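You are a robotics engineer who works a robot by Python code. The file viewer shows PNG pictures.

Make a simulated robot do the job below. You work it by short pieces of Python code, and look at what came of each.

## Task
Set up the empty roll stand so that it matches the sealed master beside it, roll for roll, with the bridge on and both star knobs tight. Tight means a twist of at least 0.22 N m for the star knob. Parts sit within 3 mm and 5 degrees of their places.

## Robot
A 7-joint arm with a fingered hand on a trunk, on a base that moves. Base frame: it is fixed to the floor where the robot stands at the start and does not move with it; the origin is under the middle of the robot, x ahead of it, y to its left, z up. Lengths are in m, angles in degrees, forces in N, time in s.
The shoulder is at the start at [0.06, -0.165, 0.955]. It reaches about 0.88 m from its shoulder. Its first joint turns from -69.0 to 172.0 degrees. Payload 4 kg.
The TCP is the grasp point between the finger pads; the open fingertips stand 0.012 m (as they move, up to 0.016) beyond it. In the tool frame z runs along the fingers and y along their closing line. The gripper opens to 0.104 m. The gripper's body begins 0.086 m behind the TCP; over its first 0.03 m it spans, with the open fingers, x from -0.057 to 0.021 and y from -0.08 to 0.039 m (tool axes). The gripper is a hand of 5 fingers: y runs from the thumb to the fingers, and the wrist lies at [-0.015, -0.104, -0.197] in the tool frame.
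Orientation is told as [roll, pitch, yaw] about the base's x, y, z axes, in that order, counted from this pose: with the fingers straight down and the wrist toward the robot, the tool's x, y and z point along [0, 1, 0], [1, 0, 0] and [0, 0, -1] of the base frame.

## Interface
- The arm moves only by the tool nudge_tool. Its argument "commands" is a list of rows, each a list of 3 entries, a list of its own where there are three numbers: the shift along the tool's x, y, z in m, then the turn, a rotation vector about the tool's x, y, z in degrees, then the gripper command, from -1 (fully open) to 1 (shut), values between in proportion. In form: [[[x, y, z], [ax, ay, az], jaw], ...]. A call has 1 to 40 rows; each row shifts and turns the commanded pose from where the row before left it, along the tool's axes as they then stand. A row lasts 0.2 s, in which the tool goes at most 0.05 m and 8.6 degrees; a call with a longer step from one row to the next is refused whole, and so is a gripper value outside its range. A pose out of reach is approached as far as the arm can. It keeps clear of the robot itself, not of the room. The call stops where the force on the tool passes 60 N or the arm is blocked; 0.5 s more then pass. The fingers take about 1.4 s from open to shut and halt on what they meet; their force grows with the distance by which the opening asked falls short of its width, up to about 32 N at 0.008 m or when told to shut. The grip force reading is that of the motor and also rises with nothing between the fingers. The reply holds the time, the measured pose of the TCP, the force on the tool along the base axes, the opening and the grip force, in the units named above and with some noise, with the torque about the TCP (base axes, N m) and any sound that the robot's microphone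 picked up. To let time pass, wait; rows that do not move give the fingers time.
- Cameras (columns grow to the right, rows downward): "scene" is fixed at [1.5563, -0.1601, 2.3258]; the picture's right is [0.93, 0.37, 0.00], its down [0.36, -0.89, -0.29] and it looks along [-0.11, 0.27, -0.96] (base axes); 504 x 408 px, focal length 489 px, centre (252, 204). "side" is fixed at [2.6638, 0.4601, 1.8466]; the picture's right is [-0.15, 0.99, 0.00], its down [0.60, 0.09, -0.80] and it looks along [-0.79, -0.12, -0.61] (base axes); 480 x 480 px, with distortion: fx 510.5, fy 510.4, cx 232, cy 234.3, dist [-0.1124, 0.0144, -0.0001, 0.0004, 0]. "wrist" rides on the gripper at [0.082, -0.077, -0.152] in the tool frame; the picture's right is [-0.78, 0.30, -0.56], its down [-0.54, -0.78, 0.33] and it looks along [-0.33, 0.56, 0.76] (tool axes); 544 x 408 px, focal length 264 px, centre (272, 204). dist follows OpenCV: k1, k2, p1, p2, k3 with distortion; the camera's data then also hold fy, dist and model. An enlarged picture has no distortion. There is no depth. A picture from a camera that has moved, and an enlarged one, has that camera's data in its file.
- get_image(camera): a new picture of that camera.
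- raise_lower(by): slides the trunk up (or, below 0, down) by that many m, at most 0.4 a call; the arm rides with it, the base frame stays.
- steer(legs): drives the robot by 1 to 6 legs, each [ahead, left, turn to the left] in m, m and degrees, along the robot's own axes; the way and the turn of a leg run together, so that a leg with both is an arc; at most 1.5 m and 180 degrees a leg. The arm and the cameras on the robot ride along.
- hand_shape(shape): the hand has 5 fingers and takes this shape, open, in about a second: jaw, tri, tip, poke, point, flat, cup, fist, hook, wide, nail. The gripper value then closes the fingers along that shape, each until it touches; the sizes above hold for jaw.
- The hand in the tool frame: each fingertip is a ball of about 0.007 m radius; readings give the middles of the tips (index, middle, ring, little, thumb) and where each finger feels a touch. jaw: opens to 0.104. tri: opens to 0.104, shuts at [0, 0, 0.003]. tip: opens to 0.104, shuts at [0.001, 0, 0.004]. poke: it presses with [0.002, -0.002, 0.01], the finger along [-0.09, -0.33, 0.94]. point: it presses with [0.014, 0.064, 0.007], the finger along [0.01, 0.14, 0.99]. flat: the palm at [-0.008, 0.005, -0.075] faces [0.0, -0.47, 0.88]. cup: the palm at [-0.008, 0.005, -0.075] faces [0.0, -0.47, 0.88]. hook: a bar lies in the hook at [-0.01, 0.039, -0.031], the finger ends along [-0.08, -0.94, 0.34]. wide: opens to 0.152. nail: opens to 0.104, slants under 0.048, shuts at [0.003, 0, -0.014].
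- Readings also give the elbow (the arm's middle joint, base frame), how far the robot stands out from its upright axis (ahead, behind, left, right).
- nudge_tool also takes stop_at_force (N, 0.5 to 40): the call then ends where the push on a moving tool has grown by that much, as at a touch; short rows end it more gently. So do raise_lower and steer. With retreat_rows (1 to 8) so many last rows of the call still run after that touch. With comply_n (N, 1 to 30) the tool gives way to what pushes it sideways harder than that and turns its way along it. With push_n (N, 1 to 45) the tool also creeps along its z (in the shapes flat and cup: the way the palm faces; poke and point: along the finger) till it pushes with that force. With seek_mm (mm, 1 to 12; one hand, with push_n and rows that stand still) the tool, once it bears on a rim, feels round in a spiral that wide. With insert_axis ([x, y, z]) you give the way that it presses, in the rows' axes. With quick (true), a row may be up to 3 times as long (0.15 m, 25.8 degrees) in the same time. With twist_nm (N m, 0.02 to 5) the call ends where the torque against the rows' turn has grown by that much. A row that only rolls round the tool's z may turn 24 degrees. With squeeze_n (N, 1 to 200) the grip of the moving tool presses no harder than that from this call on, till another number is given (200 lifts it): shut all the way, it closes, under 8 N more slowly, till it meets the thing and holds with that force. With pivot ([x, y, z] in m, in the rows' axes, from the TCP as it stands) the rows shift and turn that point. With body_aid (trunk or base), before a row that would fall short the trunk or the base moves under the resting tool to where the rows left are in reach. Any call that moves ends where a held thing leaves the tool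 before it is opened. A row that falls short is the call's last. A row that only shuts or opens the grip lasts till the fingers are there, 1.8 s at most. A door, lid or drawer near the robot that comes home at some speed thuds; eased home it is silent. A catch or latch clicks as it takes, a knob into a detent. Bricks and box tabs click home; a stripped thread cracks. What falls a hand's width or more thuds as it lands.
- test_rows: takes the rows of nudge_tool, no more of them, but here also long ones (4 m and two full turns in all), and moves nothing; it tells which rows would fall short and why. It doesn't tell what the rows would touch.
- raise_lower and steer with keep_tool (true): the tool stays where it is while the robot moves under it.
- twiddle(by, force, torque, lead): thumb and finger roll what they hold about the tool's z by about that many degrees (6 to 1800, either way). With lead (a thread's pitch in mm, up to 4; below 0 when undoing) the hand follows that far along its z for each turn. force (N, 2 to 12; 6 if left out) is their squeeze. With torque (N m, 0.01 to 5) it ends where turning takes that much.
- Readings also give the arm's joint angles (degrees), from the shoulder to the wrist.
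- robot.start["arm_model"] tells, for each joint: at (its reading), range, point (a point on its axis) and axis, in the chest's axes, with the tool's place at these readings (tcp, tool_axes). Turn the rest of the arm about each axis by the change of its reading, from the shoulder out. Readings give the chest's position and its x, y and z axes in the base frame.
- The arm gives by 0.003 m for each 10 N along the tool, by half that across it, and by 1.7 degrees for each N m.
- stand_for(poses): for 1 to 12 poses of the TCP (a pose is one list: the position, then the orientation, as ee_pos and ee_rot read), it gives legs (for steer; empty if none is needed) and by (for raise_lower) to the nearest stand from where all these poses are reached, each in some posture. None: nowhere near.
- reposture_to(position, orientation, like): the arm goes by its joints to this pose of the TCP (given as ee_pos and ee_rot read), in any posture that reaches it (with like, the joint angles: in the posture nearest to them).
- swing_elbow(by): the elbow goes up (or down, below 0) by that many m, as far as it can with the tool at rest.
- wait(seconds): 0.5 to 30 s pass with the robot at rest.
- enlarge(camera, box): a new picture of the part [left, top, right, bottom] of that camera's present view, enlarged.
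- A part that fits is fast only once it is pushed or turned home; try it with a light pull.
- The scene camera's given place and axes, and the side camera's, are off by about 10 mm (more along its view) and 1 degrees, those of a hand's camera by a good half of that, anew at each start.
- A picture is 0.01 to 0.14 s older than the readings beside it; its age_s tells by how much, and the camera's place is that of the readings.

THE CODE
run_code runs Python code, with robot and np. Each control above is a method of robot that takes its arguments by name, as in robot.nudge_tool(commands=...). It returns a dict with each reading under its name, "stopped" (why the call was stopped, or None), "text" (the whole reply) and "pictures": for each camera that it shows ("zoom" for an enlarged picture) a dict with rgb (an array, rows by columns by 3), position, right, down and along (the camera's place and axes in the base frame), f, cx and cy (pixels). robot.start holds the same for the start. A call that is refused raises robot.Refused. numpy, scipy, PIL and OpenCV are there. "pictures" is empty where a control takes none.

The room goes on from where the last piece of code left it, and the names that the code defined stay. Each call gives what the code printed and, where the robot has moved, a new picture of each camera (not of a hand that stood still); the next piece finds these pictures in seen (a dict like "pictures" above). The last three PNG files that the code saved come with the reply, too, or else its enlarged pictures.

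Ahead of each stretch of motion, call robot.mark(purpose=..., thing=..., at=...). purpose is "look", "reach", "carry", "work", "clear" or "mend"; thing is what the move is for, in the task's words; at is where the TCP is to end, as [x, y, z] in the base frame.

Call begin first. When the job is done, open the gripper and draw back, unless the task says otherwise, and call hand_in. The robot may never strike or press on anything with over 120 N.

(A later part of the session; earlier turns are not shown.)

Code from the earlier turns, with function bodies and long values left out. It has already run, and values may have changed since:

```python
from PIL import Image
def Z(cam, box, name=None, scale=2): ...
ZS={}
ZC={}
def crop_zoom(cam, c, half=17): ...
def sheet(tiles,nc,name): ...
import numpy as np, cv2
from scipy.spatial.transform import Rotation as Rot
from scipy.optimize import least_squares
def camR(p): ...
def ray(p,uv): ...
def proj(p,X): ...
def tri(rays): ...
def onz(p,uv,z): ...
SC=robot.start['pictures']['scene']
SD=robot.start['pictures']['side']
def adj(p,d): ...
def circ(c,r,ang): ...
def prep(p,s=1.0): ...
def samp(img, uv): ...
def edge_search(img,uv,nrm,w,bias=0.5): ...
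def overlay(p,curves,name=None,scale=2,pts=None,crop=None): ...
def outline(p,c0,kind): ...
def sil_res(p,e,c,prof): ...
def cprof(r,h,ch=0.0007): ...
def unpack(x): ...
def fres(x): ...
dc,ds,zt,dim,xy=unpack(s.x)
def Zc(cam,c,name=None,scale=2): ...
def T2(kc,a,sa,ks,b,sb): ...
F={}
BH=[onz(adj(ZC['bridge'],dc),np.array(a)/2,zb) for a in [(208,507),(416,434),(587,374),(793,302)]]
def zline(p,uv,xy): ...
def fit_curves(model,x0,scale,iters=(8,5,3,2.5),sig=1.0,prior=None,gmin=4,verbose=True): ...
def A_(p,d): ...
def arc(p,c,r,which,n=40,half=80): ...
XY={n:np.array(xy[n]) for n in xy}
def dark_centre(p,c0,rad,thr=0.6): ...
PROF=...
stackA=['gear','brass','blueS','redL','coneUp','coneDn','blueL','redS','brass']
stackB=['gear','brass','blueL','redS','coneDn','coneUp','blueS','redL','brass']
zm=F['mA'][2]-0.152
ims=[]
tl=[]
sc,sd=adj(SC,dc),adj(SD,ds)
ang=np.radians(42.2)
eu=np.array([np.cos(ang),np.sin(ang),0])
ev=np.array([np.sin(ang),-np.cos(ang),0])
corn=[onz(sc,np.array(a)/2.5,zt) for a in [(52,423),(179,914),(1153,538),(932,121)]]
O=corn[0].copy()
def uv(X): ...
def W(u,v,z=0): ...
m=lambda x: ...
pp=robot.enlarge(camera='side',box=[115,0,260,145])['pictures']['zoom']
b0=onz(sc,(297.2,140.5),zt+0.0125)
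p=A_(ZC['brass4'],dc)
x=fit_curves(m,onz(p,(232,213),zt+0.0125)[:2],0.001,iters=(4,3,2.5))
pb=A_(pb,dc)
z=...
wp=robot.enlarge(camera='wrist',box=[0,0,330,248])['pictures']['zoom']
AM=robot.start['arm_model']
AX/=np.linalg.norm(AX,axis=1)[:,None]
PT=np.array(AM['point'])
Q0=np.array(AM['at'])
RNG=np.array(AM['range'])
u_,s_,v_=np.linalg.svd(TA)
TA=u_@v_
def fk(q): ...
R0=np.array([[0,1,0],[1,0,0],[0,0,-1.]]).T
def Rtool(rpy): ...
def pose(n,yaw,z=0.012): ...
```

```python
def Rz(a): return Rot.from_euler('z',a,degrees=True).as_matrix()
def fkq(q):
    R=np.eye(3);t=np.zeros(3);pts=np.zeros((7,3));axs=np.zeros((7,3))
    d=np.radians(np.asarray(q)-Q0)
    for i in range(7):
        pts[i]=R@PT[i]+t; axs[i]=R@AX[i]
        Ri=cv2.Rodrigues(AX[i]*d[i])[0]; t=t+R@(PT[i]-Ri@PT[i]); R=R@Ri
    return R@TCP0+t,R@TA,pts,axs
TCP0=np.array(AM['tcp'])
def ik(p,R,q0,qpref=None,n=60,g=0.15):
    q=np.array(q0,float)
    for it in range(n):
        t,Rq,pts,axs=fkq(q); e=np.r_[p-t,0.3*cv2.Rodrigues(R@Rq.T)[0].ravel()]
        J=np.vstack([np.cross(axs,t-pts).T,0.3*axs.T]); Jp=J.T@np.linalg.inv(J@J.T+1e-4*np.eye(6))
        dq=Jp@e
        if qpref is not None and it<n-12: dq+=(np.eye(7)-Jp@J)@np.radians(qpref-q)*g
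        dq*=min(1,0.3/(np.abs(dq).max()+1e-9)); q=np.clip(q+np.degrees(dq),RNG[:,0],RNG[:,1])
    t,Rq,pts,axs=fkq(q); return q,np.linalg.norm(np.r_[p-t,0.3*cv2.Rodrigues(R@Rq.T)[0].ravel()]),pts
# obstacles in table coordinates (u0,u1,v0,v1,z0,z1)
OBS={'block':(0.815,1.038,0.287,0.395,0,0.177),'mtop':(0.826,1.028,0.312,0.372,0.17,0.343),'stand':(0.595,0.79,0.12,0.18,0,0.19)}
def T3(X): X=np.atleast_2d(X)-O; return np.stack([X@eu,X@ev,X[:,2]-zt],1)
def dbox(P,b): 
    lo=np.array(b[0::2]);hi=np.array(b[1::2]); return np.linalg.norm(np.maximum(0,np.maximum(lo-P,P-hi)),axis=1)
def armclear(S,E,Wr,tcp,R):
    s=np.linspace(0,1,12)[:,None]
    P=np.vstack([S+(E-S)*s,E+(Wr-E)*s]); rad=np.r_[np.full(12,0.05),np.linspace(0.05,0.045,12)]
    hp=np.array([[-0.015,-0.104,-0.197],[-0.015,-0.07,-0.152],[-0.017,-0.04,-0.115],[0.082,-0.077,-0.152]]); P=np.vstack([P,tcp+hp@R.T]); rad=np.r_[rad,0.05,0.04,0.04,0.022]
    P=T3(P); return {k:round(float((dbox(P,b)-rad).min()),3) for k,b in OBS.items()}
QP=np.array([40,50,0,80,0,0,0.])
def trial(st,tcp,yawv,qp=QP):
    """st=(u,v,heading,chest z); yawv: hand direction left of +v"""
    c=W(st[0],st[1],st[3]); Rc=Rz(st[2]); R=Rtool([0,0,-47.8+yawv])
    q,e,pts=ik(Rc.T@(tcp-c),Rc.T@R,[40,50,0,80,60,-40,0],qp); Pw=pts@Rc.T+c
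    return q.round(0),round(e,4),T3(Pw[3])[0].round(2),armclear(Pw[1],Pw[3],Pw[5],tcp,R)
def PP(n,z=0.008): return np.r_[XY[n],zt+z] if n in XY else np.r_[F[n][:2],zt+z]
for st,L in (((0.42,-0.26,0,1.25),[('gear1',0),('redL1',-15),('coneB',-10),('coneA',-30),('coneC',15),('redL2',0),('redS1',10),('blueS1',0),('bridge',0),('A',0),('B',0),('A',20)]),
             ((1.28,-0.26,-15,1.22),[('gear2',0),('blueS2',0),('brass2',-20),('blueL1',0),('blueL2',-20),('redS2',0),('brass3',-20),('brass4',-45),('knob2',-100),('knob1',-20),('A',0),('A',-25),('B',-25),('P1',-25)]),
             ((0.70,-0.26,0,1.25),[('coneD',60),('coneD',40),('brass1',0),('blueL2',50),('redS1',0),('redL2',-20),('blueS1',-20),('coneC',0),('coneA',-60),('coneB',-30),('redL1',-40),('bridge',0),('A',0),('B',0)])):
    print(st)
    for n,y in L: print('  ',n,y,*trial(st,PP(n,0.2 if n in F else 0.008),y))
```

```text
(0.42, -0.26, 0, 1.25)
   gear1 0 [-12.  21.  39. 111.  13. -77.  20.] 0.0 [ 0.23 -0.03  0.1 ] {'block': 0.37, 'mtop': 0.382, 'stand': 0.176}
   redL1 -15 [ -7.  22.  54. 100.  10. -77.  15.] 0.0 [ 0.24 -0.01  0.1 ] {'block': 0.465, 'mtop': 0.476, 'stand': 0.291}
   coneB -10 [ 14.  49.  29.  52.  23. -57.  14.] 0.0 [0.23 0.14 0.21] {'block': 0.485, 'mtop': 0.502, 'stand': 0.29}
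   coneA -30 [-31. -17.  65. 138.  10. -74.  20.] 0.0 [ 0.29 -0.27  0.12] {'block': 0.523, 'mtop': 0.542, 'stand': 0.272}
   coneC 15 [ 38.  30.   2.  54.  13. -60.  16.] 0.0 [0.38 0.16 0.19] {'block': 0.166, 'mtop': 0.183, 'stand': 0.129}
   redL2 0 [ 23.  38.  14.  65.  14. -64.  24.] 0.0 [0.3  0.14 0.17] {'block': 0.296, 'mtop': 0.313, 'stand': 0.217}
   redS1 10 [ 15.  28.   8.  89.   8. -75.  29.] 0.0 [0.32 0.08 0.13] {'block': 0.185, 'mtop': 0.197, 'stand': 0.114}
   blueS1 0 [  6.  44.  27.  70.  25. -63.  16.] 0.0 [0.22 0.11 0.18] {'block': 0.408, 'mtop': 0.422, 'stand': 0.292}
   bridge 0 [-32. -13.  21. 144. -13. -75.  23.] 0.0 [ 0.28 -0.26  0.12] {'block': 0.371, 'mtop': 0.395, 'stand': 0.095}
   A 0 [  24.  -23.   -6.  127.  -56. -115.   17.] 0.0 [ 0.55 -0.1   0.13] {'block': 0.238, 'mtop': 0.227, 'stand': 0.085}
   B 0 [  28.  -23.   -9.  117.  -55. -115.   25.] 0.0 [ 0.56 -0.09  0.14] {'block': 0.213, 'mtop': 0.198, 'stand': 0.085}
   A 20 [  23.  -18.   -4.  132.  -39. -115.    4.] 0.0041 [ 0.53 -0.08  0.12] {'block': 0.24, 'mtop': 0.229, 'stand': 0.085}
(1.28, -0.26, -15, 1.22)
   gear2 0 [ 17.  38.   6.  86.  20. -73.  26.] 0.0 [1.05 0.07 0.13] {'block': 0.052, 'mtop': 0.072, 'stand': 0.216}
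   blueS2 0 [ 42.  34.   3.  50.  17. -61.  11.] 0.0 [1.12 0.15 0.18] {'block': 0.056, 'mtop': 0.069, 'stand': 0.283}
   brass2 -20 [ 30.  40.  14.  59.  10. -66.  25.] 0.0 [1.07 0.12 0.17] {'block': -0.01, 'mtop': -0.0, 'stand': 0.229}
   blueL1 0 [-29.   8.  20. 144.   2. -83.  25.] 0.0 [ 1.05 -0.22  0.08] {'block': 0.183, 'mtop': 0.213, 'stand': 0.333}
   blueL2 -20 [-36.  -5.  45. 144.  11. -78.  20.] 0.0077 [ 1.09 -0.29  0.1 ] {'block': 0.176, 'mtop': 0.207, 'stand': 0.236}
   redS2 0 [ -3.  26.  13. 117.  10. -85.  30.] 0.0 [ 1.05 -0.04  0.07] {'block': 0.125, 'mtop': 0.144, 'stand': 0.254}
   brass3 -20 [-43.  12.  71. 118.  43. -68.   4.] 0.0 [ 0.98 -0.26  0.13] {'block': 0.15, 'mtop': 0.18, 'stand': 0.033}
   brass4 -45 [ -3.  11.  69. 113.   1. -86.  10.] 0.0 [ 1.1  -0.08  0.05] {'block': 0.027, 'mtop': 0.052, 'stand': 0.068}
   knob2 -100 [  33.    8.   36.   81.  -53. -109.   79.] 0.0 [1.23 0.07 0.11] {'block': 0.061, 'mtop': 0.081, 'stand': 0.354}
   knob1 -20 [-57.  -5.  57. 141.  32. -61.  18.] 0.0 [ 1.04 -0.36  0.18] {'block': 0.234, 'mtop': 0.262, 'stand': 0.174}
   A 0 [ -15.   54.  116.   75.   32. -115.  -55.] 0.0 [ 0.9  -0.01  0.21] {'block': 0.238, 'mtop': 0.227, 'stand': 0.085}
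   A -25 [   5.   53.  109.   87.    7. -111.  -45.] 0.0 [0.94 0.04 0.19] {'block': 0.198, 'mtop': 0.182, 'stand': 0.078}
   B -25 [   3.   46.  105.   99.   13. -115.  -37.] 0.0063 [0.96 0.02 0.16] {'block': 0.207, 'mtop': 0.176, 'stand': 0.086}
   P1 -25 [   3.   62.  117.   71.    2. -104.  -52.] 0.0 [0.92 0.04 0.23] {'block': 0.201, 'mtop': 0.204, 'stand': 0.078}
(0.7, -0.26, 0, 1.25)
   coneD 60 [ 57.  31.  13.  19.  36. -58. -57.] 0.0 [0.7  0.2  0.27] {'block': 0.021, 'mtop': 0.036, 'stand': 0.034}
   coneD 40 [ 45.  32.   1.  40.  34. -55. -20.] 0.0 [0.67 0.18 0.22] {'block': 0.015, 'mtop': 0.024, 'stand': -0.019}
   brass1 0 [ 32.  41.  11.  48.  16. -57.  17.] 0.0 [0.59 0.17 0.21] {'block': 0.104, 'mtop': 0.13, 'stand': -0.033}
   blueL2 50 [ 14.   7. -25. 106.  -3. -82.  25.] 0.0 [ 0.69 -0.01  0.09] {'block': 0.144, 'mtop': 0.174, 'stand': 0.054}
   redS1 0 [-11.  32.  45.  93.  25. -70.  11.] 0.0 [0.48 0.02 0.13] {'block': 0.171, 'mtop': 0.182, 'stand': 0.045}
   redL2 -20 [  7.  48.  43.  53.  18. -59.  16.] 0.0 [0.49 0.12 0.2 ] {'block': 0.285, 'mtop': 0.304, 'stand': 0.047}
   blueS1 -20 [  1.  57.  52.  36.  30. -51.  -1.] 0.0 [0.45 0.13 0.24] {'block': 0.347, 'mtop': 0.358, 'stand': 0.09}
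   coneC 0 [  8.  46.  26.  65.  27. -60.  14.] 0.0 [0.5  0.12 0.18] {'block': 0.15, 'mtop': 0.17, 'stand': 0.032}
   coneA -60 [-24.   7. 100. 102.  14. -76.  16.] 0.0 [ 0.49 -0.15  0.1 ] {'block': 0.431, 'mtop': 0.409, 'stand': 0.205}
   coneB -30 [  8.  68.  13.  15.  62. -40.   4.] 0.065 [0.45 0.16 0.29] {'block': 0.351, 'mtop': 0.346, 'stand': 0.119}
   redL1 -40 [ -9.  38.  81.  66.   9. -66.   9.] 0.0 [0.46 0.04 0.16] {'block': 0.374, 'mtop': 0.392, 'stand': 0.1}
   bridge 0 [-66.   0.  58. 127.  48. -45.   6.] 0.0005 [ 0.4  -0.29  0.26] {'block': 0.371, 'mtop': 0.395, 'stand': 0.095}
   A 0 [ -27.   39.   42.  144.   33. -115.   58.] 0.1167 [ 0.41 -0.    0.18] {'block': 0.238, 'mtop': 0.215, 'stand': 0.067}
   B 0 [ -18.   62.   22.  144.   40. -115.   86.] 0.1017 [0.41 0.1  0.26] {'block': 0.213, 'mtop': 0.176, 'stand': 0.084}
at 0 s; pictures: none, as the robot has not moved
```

```python
LOG=[]; S={}
def rec(r,show=True,tag=''):
    for k,v in r.items():
        if k not in('text',): S[k]=v
    LOG.append({k:v for k,v in r.items() if k not in('pictures',)})
    if show:
        b=r['robot x, y, heading']
        print(tag,'t',r['clock'],'stop',r['stopped'],'| tcp',T3(r['ee_pos'])[0],'rot',r['ee_rot'],'F',r['wrist_force'],'T',r['wrist_torque'],'w',r['gripper_width'],'g',r['grasp_force'])
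        print('    q',r['joint angles'],'elbow',T3(r['elbow'])[0].round(3),'base',uv(b[:2]).round(3),b[2],'chest z',r['chest position'][2])
        ex={k:v for k,v in r.items() if k not in robot.start}
        if ex: print('    extra',ex)
    return r
rec(robot.start,False)
def leg_to(u,v,h=None):
    x,y,th=S['robot x, y, heading']; d=(W(u,v)[:2]-[x,y]); dh=0 if h is None else h-th
    loc=Rz(-th)[:2,:2]@d
    if abs(dh)>1e-6:
        a=np.radians(dh); V=np.array([[np.sin(a),-(1-np.cos(a))],[1-np.cos(a),np.sin(a)]])/a; loc=np.linalg.solve(V,loc)
    return [float(loc[0]),float(loc[1]),float(dh)]
robot.mark(purpose='reach',thing='first gear',at=[float(x) for x in PP('gear1',0.008)])
r=rec(robot.hand_shape(shape='tri')); print(r['fingertips'])
r=rec(robot.raise_lower(by=0.29,keep_tool=True))
lg=leg_to(0.40,-0.275); print(lg)
r=rec(robot.steer(legs=[lg])); print(r['text'])
```

```text
t 0.9 stop None | tcp [-0.3675  0.1373  0.2596] rot [0.1, 0.1, 0.0] F [-0.1, -0.1, 0.1] T [0.03, 0.01, 0.02] w 0.1021 g 0.0
    q [0.4, 132.4, 34.2, 101.0, 121.3, -75.0, 32.1] elbow [-0.745  0.008  0.352] base [-0.527 -0.342] 0.0 chest z 0.9555
[[0.0091, 0.0583, 0.003], [-0.009, 0.0594, 0.0041], [-0.0255, -0.007, -0.0495], [-0.0364, -0.0088, -0.0562], [-0.0003, -0.0595, 0.0018]]
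 t 5.9 stop None | tcp [-0.3679  0.1378  0.2592] rot [0.1, 0.1, 0.0] F [-0.2, -0.1, -0.3] T [-0.02, -0.02, -0.01] w 0.1021 g 0.1
    q [-12.2, 117.3, 12.3, 133.7, 74.0, -49.3, 64.5] elbow [-0.759  0.078  0.556] base [-0.527 -0.342] 0.0 chest z 1.2435
[0.7319810378220181, 0.5731743494414405, 0.0]
 t 10.9 stop None | tcp [0.566  0.2041 0.2604] rot [0.2, 0.1, -0.6] F [0.2, -0.1, 0.0] T [-0.01, -0.03, 0.02] w 0.1021 g 0.0
    q [-11.9, 117.1, 12.1, 133.8, 74.1, -49.5, 64.3] elbow [0.176 0.14  0.554] base [ 0.412 -0.277] -0.7 chest z 1.2448
clock: 10.9
ee_pos: [1.1778, 0.3307, 1.1014]
ee_rot: [0.2, 0.1, -0.6]
wrist_force: [0.2, -0.1, 0.0]
wrist_torque: [-0.01, -0.03, 0.02]
gripper_width: 0.1021
grasp_force: 0.0
shape: tri
fingertips: [[0.0091, 0.0583, 0.003], [-0.009, 0.0594, 0.0041], [-0.0256, -0.0077, -0.0554], [-0.0372, -0.0078, -0.0619], [-0.0004, -0.0603, 0.0022]]
joint angles: [-11.9, 117.1, 12.1, 133.8, 74.1, -49.5, 64.3]
elbow: [0.8454, 0.1162, 1.3946]
trunk travel left (down, up): [-0.74, 0.17]
robot x, y, heading: [0.7402, 0.5836, -0.7]
stands out: [0.518, 0.24, 0.24, 0.551]
chest position: [0.7407, 0.5776, 1.2448]
chest axes: [[1.0, -0.0083, -0.0011], [0.0083, 1.0, 0.0036], [0.001, -0.0036, 1.0]]
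at 11 s; pictures: scene, wrist, side
```

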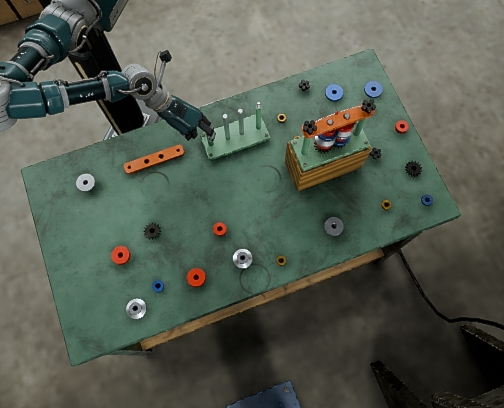

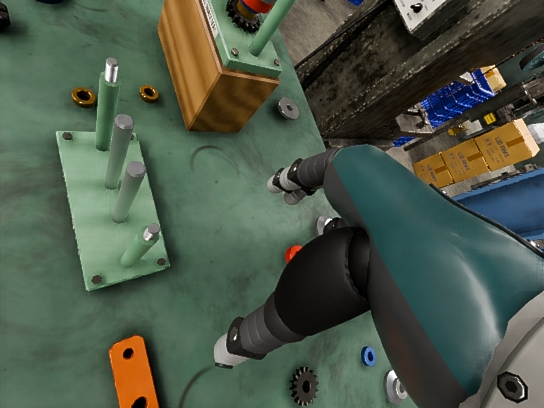

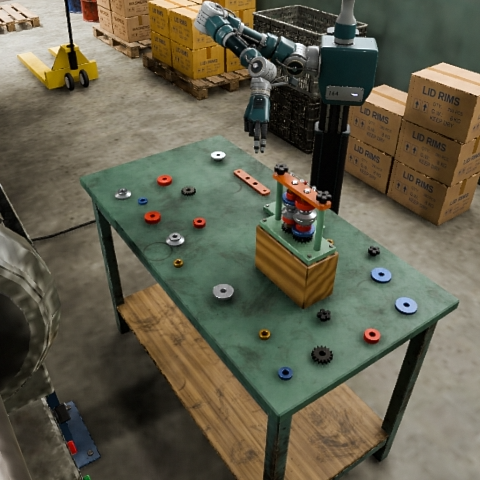

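```python
def WZ(box=None,centre=None,k=4,name=None,scale=2):
    if box is None:
        w,h=544/k,408/k; l=min(max(centre[0]-w/2,0),544-w); t=min(max(centre[1]-h/2,0),408-h); box=[l,t,l+w,t+h]
    p=robot.enlarge(camera='wrist',box=[float(b) for b in box])['pictures']['zoom']
    p['ee']=(np.array(S['ee_pos']),np.array(S['ee_rot']))
    if name: Image.fromarray(p['rgb']).resize((int(544*scale),int(408*scale)),Image.LANCZOS).save(name)
    return p
V1={}
V1['master']=WZ(centre=(235,45),k=4,name='a.png')
V1['stand']=WZ(box=[10,50,330,290],name='b.png')
V1['top']=WZ(centre=(125,95),k=4)
V1['AB']=WZ(centre=(135,200),k=4)
V1['bridge']=WZ(centre=(135,370),k=4)
V1['gear']=WZ(centre=(340,370),k=4)
V1['tips']=WZ(box=[190,140,510,380],name='c.png')
for k in V1: 
    p=V1[k]; R=Rtool(S['ee_rot']); print(k,p['position'],R.T@(p['position']-S['ee_pos']),(camR(p)@R).round(4).ravel(),p['f'],p['cx'],p['cy'])
```

```text
master [1.1032 0.4132 1.2527] [ 0.0822 -0.0757 -0.1509] [-0.7753  0.299  -0.5564 -0.5373 -0.7752  0.3322 -0.332   0.5565  0.7616] 1057.0 420.0 816.0
stand [1.1032 0.4132 1.2527] [ 0.0822 -0.0757 -0.1509] [-0.7753  0.299  -0.5564 -0.5373 -0.7752  0.3322 -0.332   0.5565  0.7616] 449.2 445.4 261.8
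top [1.1032 0.4132 1.2527] [ 0.0822 -0.0757 -0.1509] [-0.7753  0.299  -0.5564 -0.5373 -0.7752  0.3322 -0.332   0.5565  0.7616] 1057.0 860.0 640.0
AB [1.1032 0.4132 1.2527] [ 0.0822 -0.0757 -0.1509] [-0.7753  0.299  -0.5564 -0.5373 -0.7752  0.3322 -0.332   0.5565  0.7616] 1057.0 820.0 220.0
bridge [1.1032 0.4132 1.2527] [ 0.0822 -0.0757 -0.1509] [-0.7753  0.299  -0.5564 -0.5373 -0.7752  0.3322 -0.332   0.5565  0.7616] 1057.0 820.0 -408.0
gear [1.1032 0.4132 1.2527] [ 0.0822 -0.0757 -0.1509] [-0.7753  0.299  -0.5564 -0.5373 -0.7752  0.3322 -0.332   0.5565  0.7616] 1057.0 0.0 -408.0
tips [1.1032 0.4132 1.2527] [ 0.0822 -0.0757 -0.1509] [-0.7753  0.299  -0.5564 -0.5373 -0.7752  0.3322 -0.332   0.5565  0.7616] 449.2 139.4 108.8
at 11 s; pictures: a.png, b.png, c.png
```

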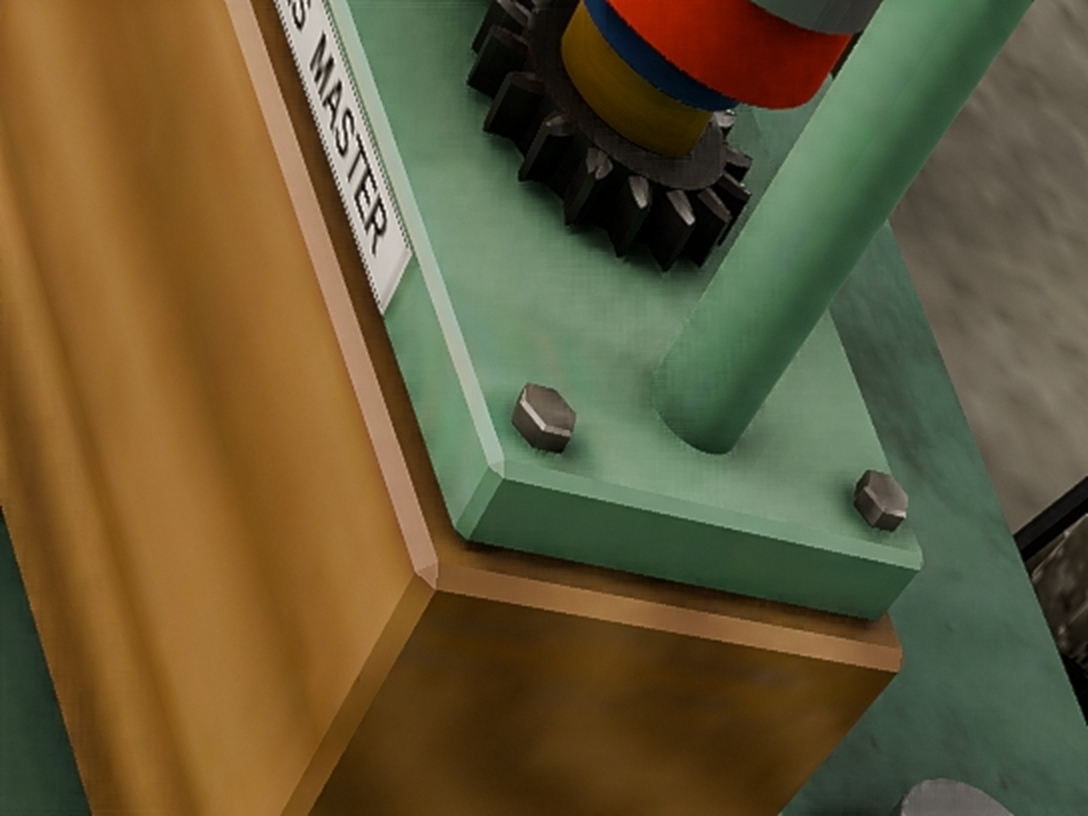

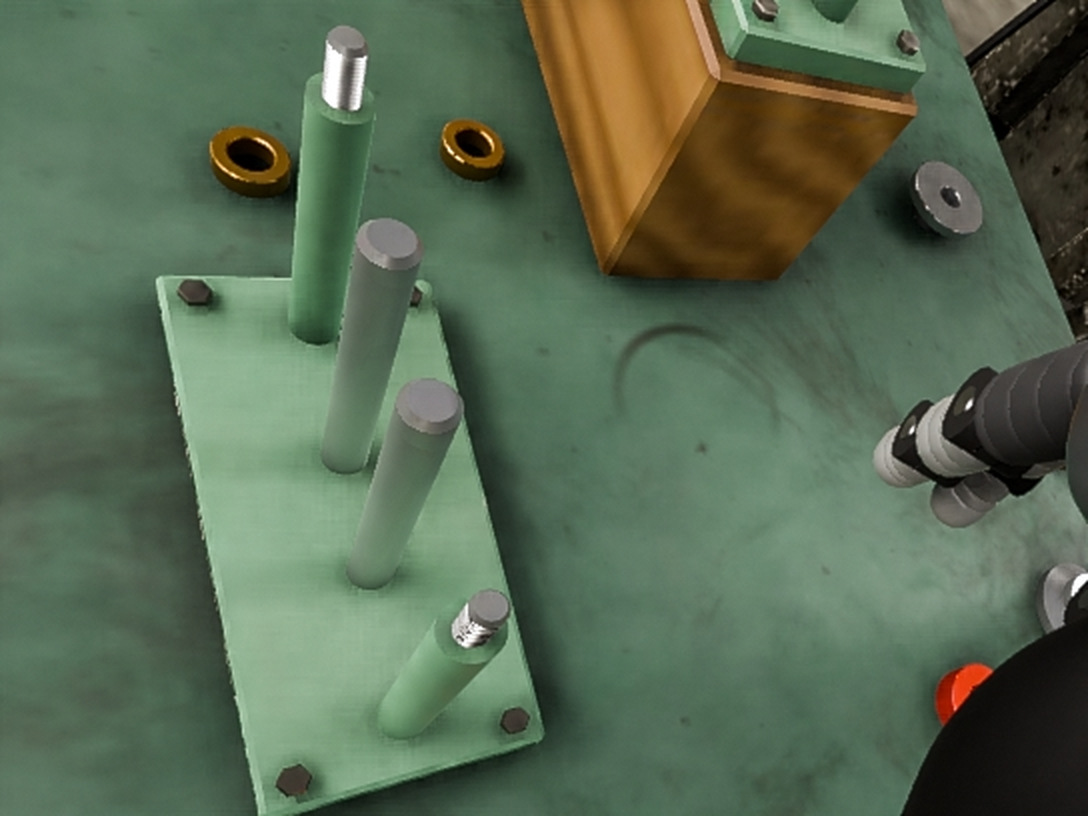

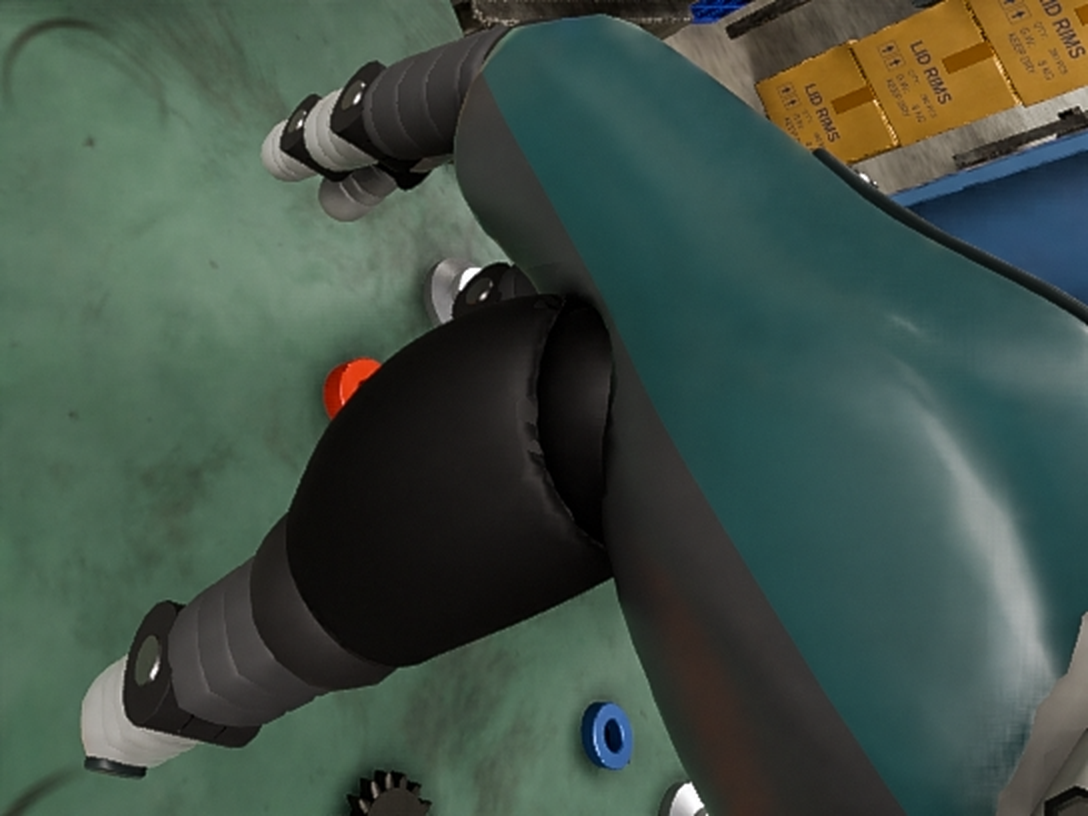

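```python
HT={'redL':0.0165,'redS':0.0165,'blueL':0.0105,'blueS':0.0105,'brass':0.0125,'gear':0.012,'cone':0.022,'knob':0.022}
RT={'redL':0.0272,'redS':0.020,'blueL':0.030,'blueS':0.017,'brass':0.0136,'gear':0.0205,'coneA':0.029,'coneD':0.029,'coneB':0.018,'coneC':0.018}
def kind(n): return n[:-1]
def rtop(n): return RT.get(n,RT.get(kind(n)))
def top(n): return np.r_[XY[n],zt+HT[kind(n)]] if n not in F else F[n]
full=seen['wrist']; V1['full']=full
obs=[(V1['stand'],np.array(a)/2,top(n)) for n,a in [('P2',(345,40)),('B',(388,241)),('A',(430,403)),('P1',(488,607)),('brass3',(251,156)),('brass4',(473,145)),('coneD',(950,197))]]
obs+=[(V1['tips'],np.array((610,736))/2,top('blueS1')),(full,(128,353),BH[3])]
f=lambda d: np.concatenate([(proj(adj(p,d),X)[0]-a)*264/p['f'] for p,a,X in obs])
s=least_squares(f,np.zeros(6),x_scale=0.001); d1=s.x; print(d1,s.fun.round(1))
def lm_curves(p,n):
    if n in('A','B'): return [arc(p,F[n],0.0059,'all',n=20)]
    if n in('P1','P2'): return [arc(p,F[n],0.0037,'all',n=20)]
    if n=='bridge': return [arc(p,BH[i],r,'all',n=20) for i,r in enumerate((0.0062,0.0092,0.0092,0.0062))]
    c=top(n); o=[]
    if n[:4]=='knob': return [arc(p,c,0.0053,'all',n=20)]
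    if n[:4]=='gear': return [arc(p,c,0.0084,'all',n=20)]
    o=[arc(p,c,rtop(n)-0.0002,'far'),arc(p,c,0.0085,'all',n=20)]
    if n[:4]!='cone': o.append(arc(p,(c[0],c[1],zt+0.0005),rtop(n),'near',half=70))
    return o
def pnp(items,d0,iters=(6,4,3)):
    def model(d):
        o=[]
        for p,n in items:
            q=A_(p,d); o+=[(q,C) for C in lm_curves(q,n)]
        return o
    d=fit_curves(model,d0,0.001,iters=iters); return d,model
V1['b4']=WZ(centre=(150,95),k=4)
items=[(V1['top'],'P2'),(V1['top'],'B'),(V1['top'],'brass3'),(V1['top'],'brass4'),(V1['AB'],'A'),(V1['AB'],'P1'),(V1['bridge'],'bridge'),(V1['gear'],'gear1'),(V1['gear'],'blueS1'),(V1['stand'],'coneD')]
d1,mod=pnp(items,d1); print(d1)
sheet([overlay(A_(V1[k],d1),[C for q,C in mod(d1) if q['_src'] is V1[k]],scale=1.25) for k in('top','AB','bridge','gear')],2,'a.png')
```

```text
[-0.0044 -0.0051 -0.0014  0.0039  0.0081 -0.0096] [ 0.4  0.3  0.2 -0.  -0.3 -0.2 -0.2  0.1  0.1  0.1 -0.2 -0.4 -0.1 -0.1  0.3 -0.3 -0.3  0.2]
fit med res 0.46 n 664 / 800
[-0.0049 -0.0039 -0.004   0.0025  0.0053 -0.0101]
at 11 s; pictures: a.png
```

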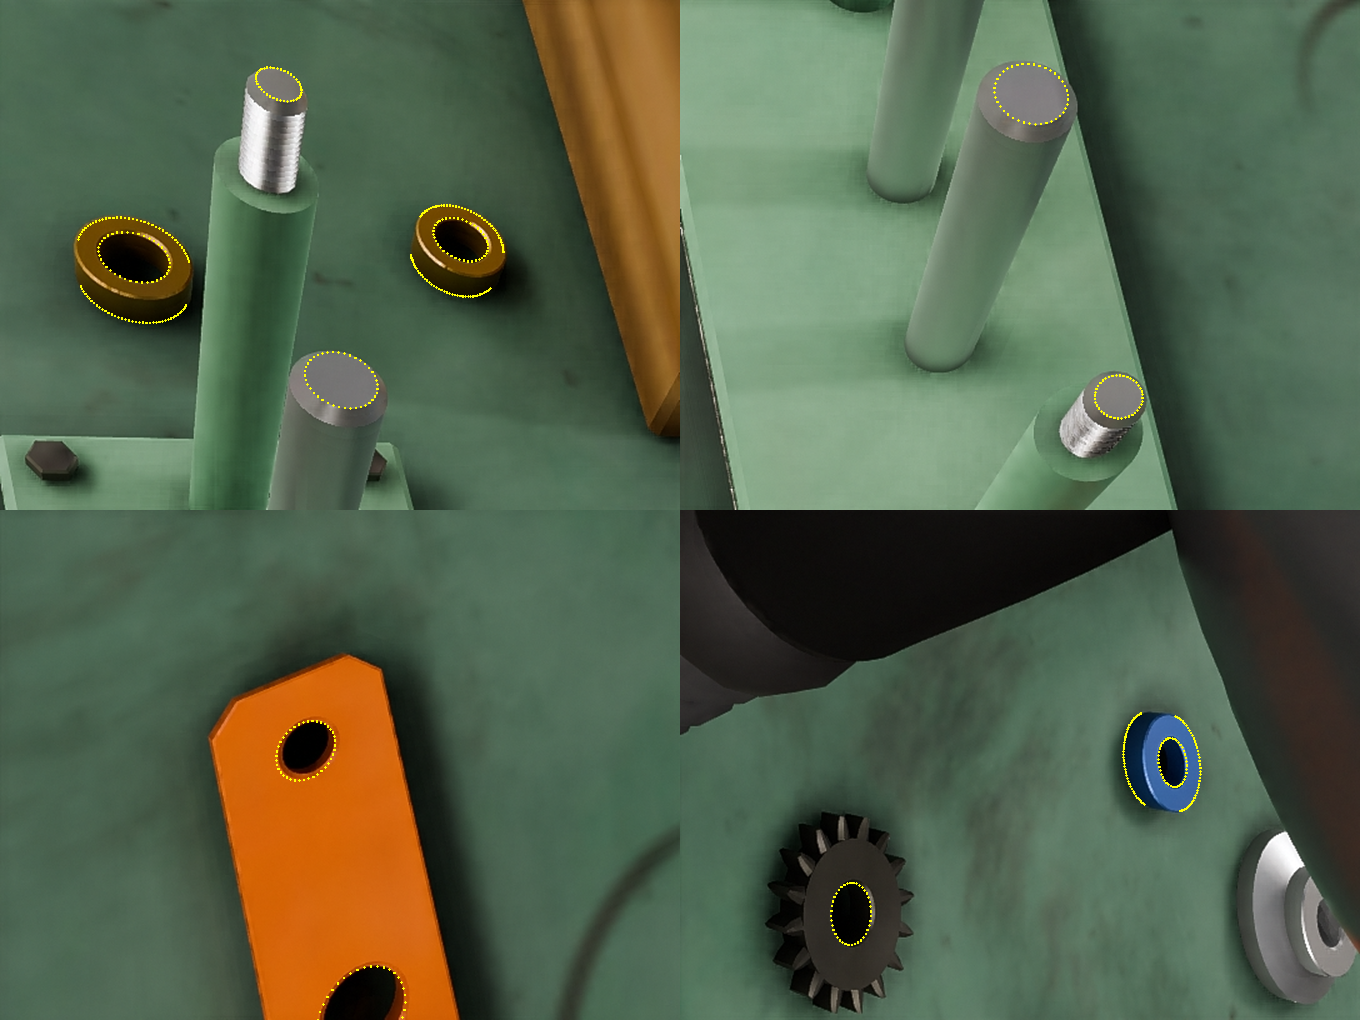

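```python
def tipsW(s=None):
    s=s or S; return np.array(s['ee_pos'])+np.array(s['fingertips'])@Rtool(s['ee_rot']).T
def sph(p,c,r=0.007,n=40):
    d=c-np.array(p['position']); L=np.linalg.norm(d); d/=L; a=np.cross(d,[0.3,0.5,0.8]); a/=np.linalg.norm(a); b=np.cross(d,a); t=np.linspace(0,2*np.pi,n,endpoint=False)
    return c-d*r*r/L+np.sqrt(1-(r/L)**2)*r*(np.cos(t)[:,None]*a+np.sin(t)[:,None]*b)
tw=tipsW(); tl=[]
V1['fi']=WZ(centre=(290,190),k=6); V1['th']=WZ(centre=(235,345),k=6)
for k in('fi','th'): tl.append(overlay(V1[k],[sph(V1[k],tw[i]) for i in(0,1,4)],scale=1.25))
sheet(tl,2,'a.png')
h1c,_=crop_zoom('scene',proj(sc,S['ee_pos'])[0]); h1s,_=crop_zoom('side',proj(sd,S['ee_pos'])[0])
overlay(A_(h1c,dc),[sph(A_(h1c,dc),t,n=20) for t in tw],'b.png',scale=2.5)
overlay(A_(h1s,ds),[sph(A_(h1s,ds),t,n=20) for t in tw],'c.png',scale=2.5)
S1=dict(S)
```

```text
at 11 s; pictures: a.png, b.png, c.png
```

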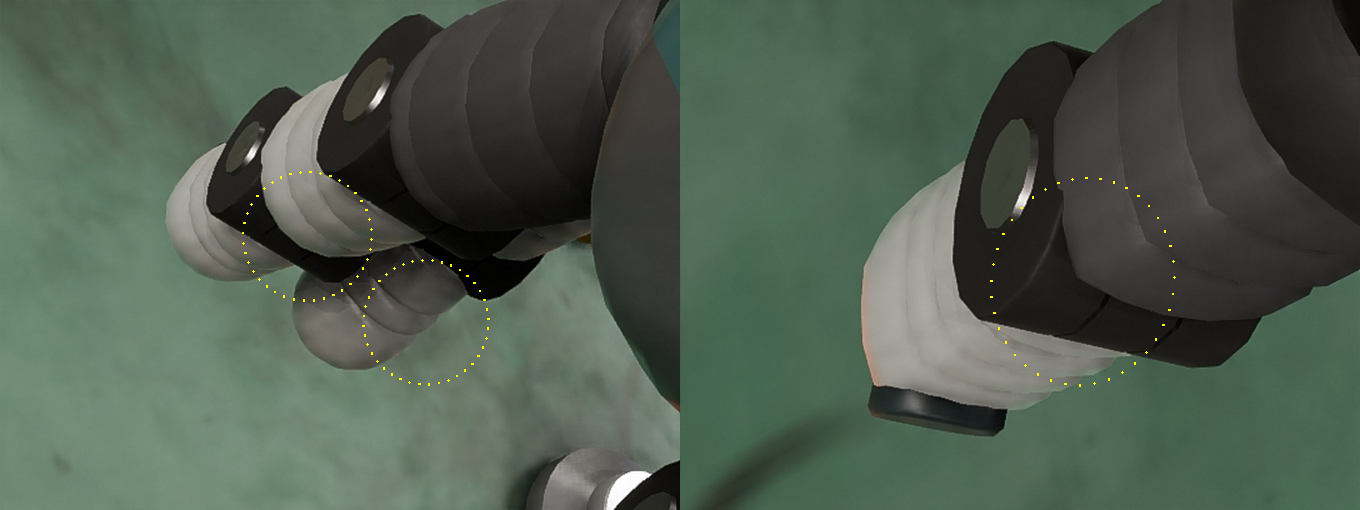

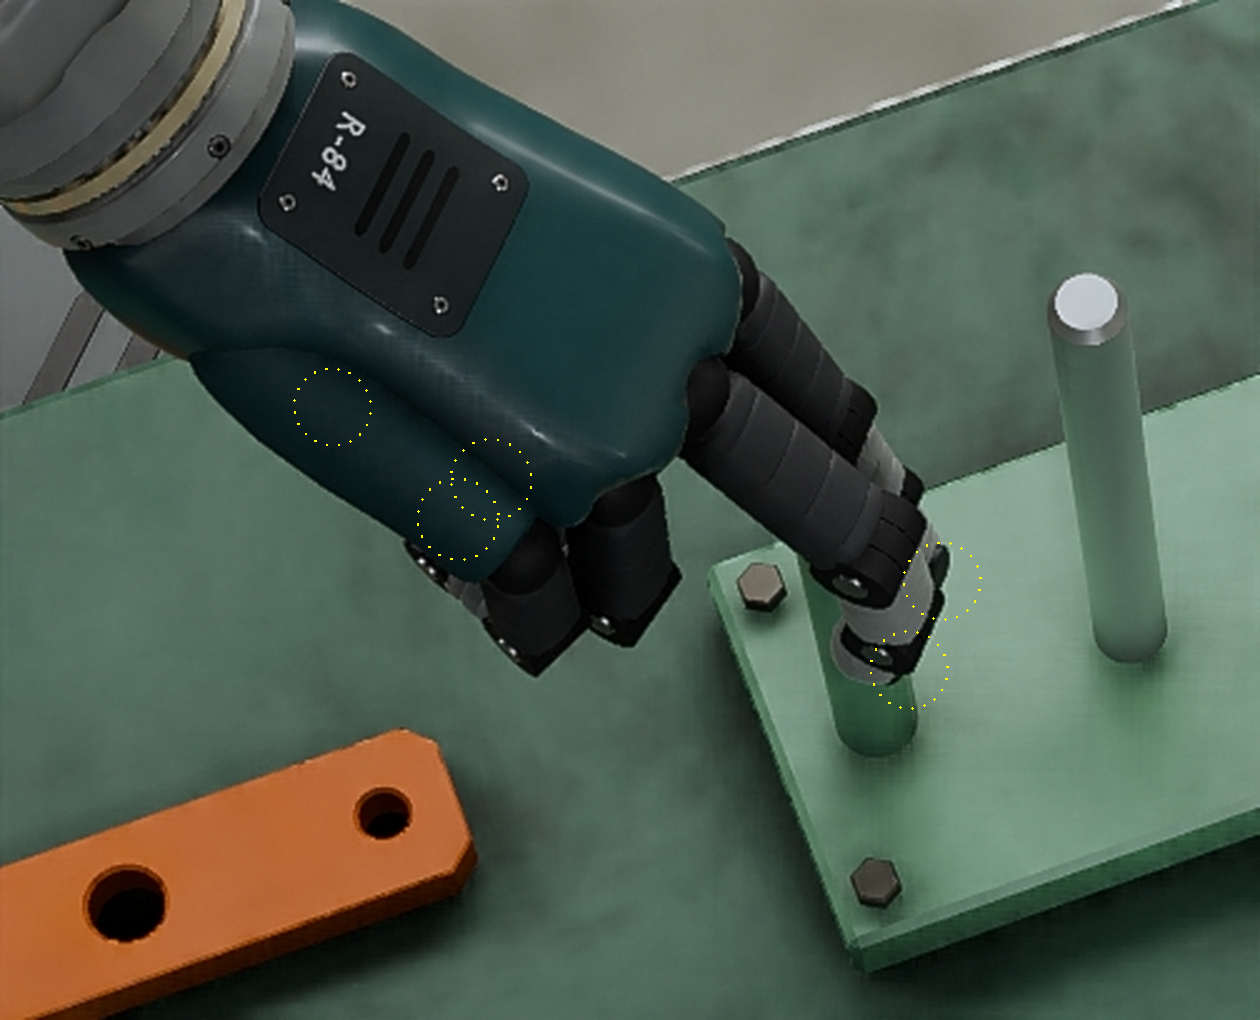

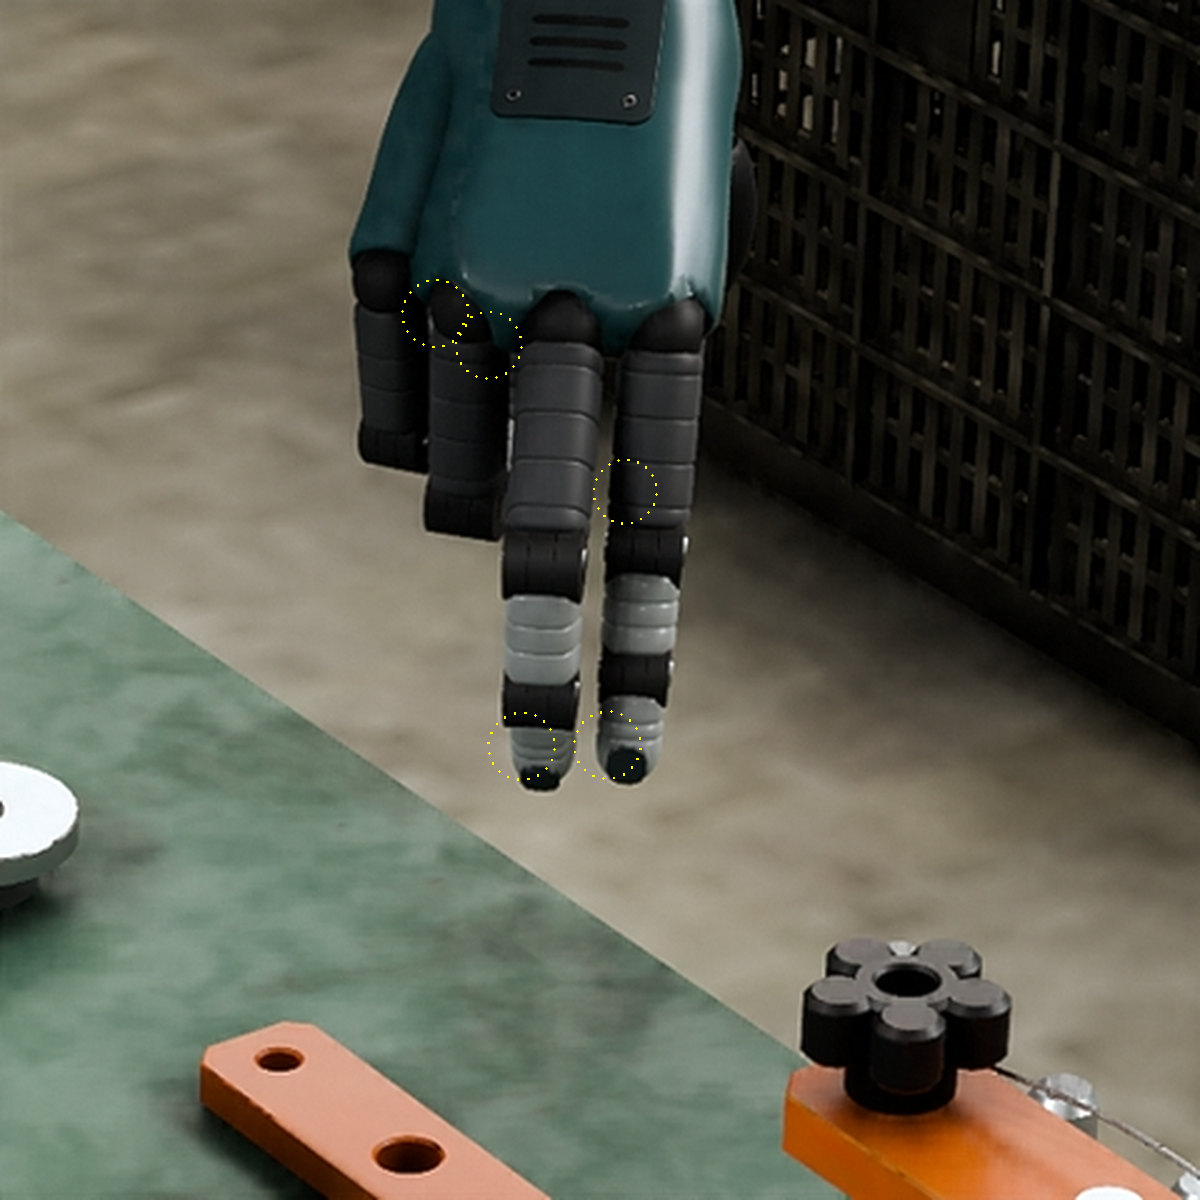

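```python
ob=[(A_(V1['fi'],d1),np.array((230,217))/1.25,0,1),(A_(V1['fi'],d1),np.array((353,309))/1.25,1,1),(A_(V1['th'],d1),np.array((283,305))/1.25,4,0.2),
    (A_(h1s,ds),np.array((542,757))/2.5,1,3),(A_(h1s,ds),np.array((630,750))/2.5,0,3),(A_(h1c,dc),np.array((871,648))/2.5,1,3)]
f=lambda t: np.concatenate([(proj(p,tw[i]+t)[0]-a)*w for p,a,i,w in ob])
s=least_squares(f,np.zeros(3),x_scale=0.001); print(s.x,s.fun.round(1))
tM=s.x
R=Rtool(S['ee_rot']); print('cam mount shift (tool axes)',R.T@(d1[:3]-tM),'rot',np.degrees(R.T@d1[3:]))
# the first wrist picture, too
wp['ee']=(np.array(robot.start['ee_pos']),np.array(robot.start['ee_rot']))
obs=[(wp,np.array((922,66))/2,top('coneB')),(wp,np.array((742,-1))/2,top('redL1')),(wp,np.array((1057,316))/2,corn[1]),(wp,np.array((46,146))/2,corn[0])]
g=lambda t: np.concatenate([proj(adj(p,np.r_[t,d1[3:]]),X)[0]-a for p,a,X in obs])
s=least_squares(g,d1[:3],x_scale=0.001); print(s.x,s.fun.round(1))
rows=[[[0,0,0],[0,0,0],-1]]
print(robot.test_rows(commands=rows))
```

```text
[-0.0097  0.0039 -0.0064] [-0.7  2.8 -0.1 -1.7  1.9 -2.6  2.4 -4.5 -0.8  2.5  0.6  1.5]
cam mount shift (tool axes) [-0.0077  0.0049 -0.0024] rot [0.3024 0.1417 0.5821]
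[-0.0163 -0.0072 -0.0041] [-0.7 -0.9 -1.   0.3  1.3  0.8  0.3 -0.1]
{'stopped': None, 'text': 'every row is in reach\nfingertips at the last pose, as now bent (base frame): [[1.236, 0.342, 1.098], [1.237, 0.324, 1.097], [1.171, 0.308, 1.156], [1.17, 0.296, 1.163], [1.118, 0.334, 1.099]]', 'every row is in reach': '', 'fingertips at the last pose, as now bent (base frame)': [[1.236, 0.342, 1.098], [1.237, 0.324, 1.097], [1.171, 0.308, 1.156], [1.17, 0.296, 1.163], [1.118, 0.334, 1.099]], 'pictures': {}}
at 11 s; pictures: scene, wrist, side
```

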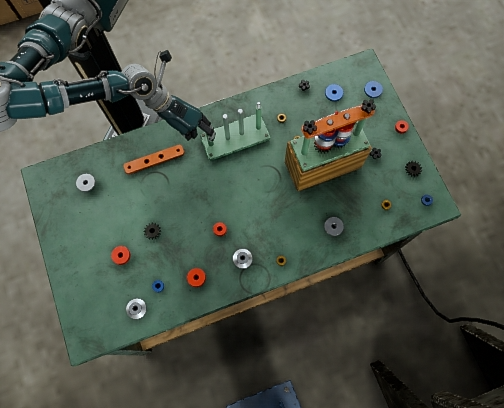

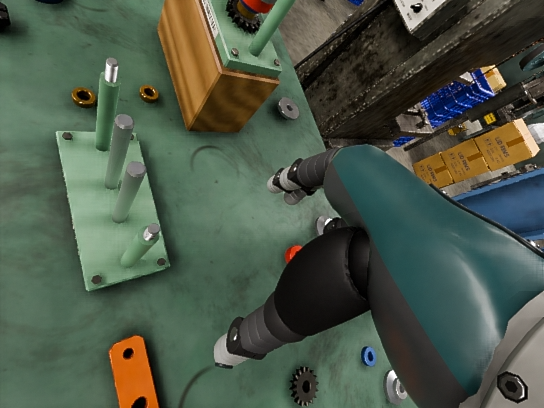

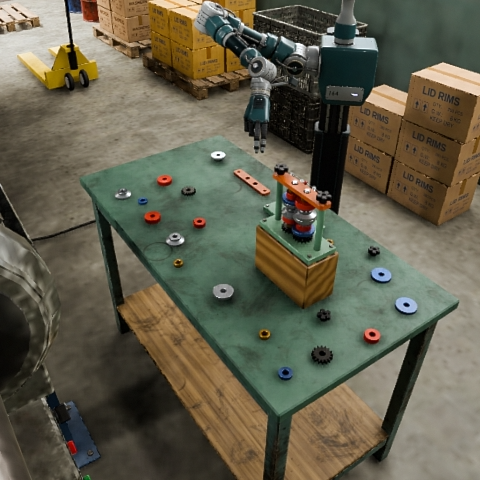

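```python
from scipy.spatial.transform import Slerp
# joint calibration: picture frame M -> base frame, and the hand camera's mount
CM=np.array([1.23,0.45,zt])
def m2b(X,c=None):
    c=CAL if c is None else c
    return (np.asarray(X)-CM)@Rot.from_rotvec([c[11],c[12],c[3]]).as_matrix().T*(1+c[4])+CM+c[:3]
def b2m(X,c=None):
    c=CAL if c is None else c
    return (np.asarray(X)-CM-c[:3])/(1+c[4])@Rot.from_rotvec([c[11],c[12],c[3]]).as_matrix()+CM
def wcam(p,c=None):
    """corrected wrist camera in base frame"""
    c=CAL if c is None else c
    Mx=camR(p); return A_(p,np.r_[Mx.T@c[5:8],Mx.T@np.r_[c[8:11]]])
def cam_b2m(q,c=None):
    c=CAL if c is None else c
    o=dict(q); o['position']=b2m(q['position'],c); Mx=camR(q)@Rot.from_rotvec([c[11],c[12],c[3]]).as_matrix(); o['right'],o['down'],o['along']=Mx; return o
def wcamM(p,c=None): return cam_b2m(wcam(p,c),c)
PNP=[(V1['top'],d1,1.0),(wp,np.r_[s.x,d1[3:]],0.25)]
TIPW=[(V1['fi'],np.array((230,217))/1.25,tw[0],0.5),(V1['fi'],np.array((353,309))/1.25,tw[1],0.5),(V1['th'],np.array((283,305))/1.25,tw[4],0.1)]
TIPF=[(p,a,tw[i],1.0) for p,a,i,w in ob[3:]]
EXTRA=[]
def calib():
    def f(c):
        r=[]
        for p,d,w in PNP:
            a=adj(p,d); b=wcamM(p,c)
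            rv=Rot.from_matrix(camR(b).T@camR(a)).as_rotvec()
            # compare at a point 0.25 m ahead, where it is best known
            r+=[w*((a['position']+0.25*a['along'])-(b['position']+0.25*b['along']))/0.0007, w*rv/0.003]
        for p,a,X,w in TIPW: r.append(w*(proj(wcam(p,c),X)[0]-a)/2)
        for p,a,X,w in TIPF: r.append(w*(proj(p,b2m(X,c))[0]-a)/2)
        for g in EXTRA: r.append(np.atleast_1d(g(c)))
        r.append(c/np.array([.02,.02,.02,.02,.015,.006,.006,.006,.01,.01,.01,.001,.001]))
        return np.concatenate(r)
    s=least_squares(f,np.zeros(13),x_scale=0.001,loss='soft_l1'); print('cal',s.x,'rms',np.sqrt(np.mean(s.fun**2)).round(2)); return s.x
CAL=calib()
def jaw(w): return float(np.clip(1-w/0.052,-1,1))
def Ry_(yawv,pitch=0,roll=0): return Rtool([roll,pitch,-47.8+yawv])
def cur(): return np.array(S['ee_pos']),Rtool(S['ee_rot'])
def mkrows(poses,jaws,start=None):
    p,R=start or cur(); rows=[]
    for (q,Q),j in zip(poses,jaws):
        rows.append([[float(x) for x in R.T@(q-p)],[float(x) for x in np.degrees(Rot.from_matrix(R.T@Q).as_rotvec())],float(j)]); p,R=q,Q
    return rows
def path(pts,R1=None,vmax=0.045,acc=0.016,rad=0.05,rot=(0.0,1.0),start=None,wmax=8.0,vend=None):
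    """smooth path through corner points; returns poses"""
    p0,Ra=start or cur(); R1=Ra if R1 is None else R1
    P=[p0]+[np.array(x,float) for x in pts]; D=[P[0]]
    for i in range(1,len(P)-1):
        a,b=P[i-1]-P[i],P[i+1]-P[i]; la,lb=np.linalg.norm(a),np.linalg.norm(b)
        ra=min(rad,la*(0.5 if i>1 else 0.7)); rb=min(rad,lb*(0.5 if i<len(P)-2 else 0.7))
        for t in np.linspace(0,1,12): D.append(P[i]+(1-t)**2*a/la*ra+t*t*b/lb*rb)
    D.append(P[-1]); D=np.array(D); sl=np.r_[0,np.cumsum(np.linalg.norm(np.diff(D,axis=0),axis=1)+1e-9)]; L=sl[-1]
    rv=Rot.from_matrix(Ra.T@R1).as_rotvec(); angd=np.degrees(np.linalg.norm(rv))
    def fr(s):
        x=np.clip((s/L-rot[0])/(rot[1]-rot[0]),0,1); return 0.5*x+0.5*x*x*(3-2*x)
    g=np.linspace(0,L,600); v=np.minimum(vmax,np.minimum(np.sqrt(2*acc*g+1e-5),np.sqrt(2*acc*0.7*(L-g)+(vend or 0.003)**2)))
    v=np.minimum(v,wmax/np.maximum(np.gradient(fr(g),g)*angd,1e-6))
    t=np.r_[0,np.cumsum(np.diff(g)/(0.5*(v[1:]+v[:-1])))]; n=max(1,int(np.ceil(t[-1])))
    ss=np.interp(np.arange(1,n+1)/n*t[-1],t,g)
    return [(np.array([np.interp(x,sl,D[:,k]) for k in range(3)]),Ra@Rot.from_rotvec(rv*fr(x)).as_matrix()) for x in ss]
def test(rows):
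    r=robot.test_rows(commands=rows); print(len(rows),'rows:',r['text'].split('\nfingertips')[0]); return r['text'].startswith('every row')
def B(n,h): # base position over a part, h above the table
    X=m2b(np.r_[(XY[n] if n in XY else F[n][:2]),zt]); return X+[0,0,h]
g=B('gear1',0.05)
ps=path([g+[0,0,0.13],g],Ry_(0),rad=0.1,rot=(0,0.85)); rows=mkrows(ps,[jaw(0.076)]*len(ps)); test(rows)
```

```text
cal [ 0.0091 -0.0051  0.0092  0.0049 -0.0111  0.009   0.0002  0.0058 -0.0059 -0.0024  0.0033 -0.0001 -0.    ] rms 0.41
12 rows: every row is in reach
at 11 s; pictures: scene, wrist, side
```

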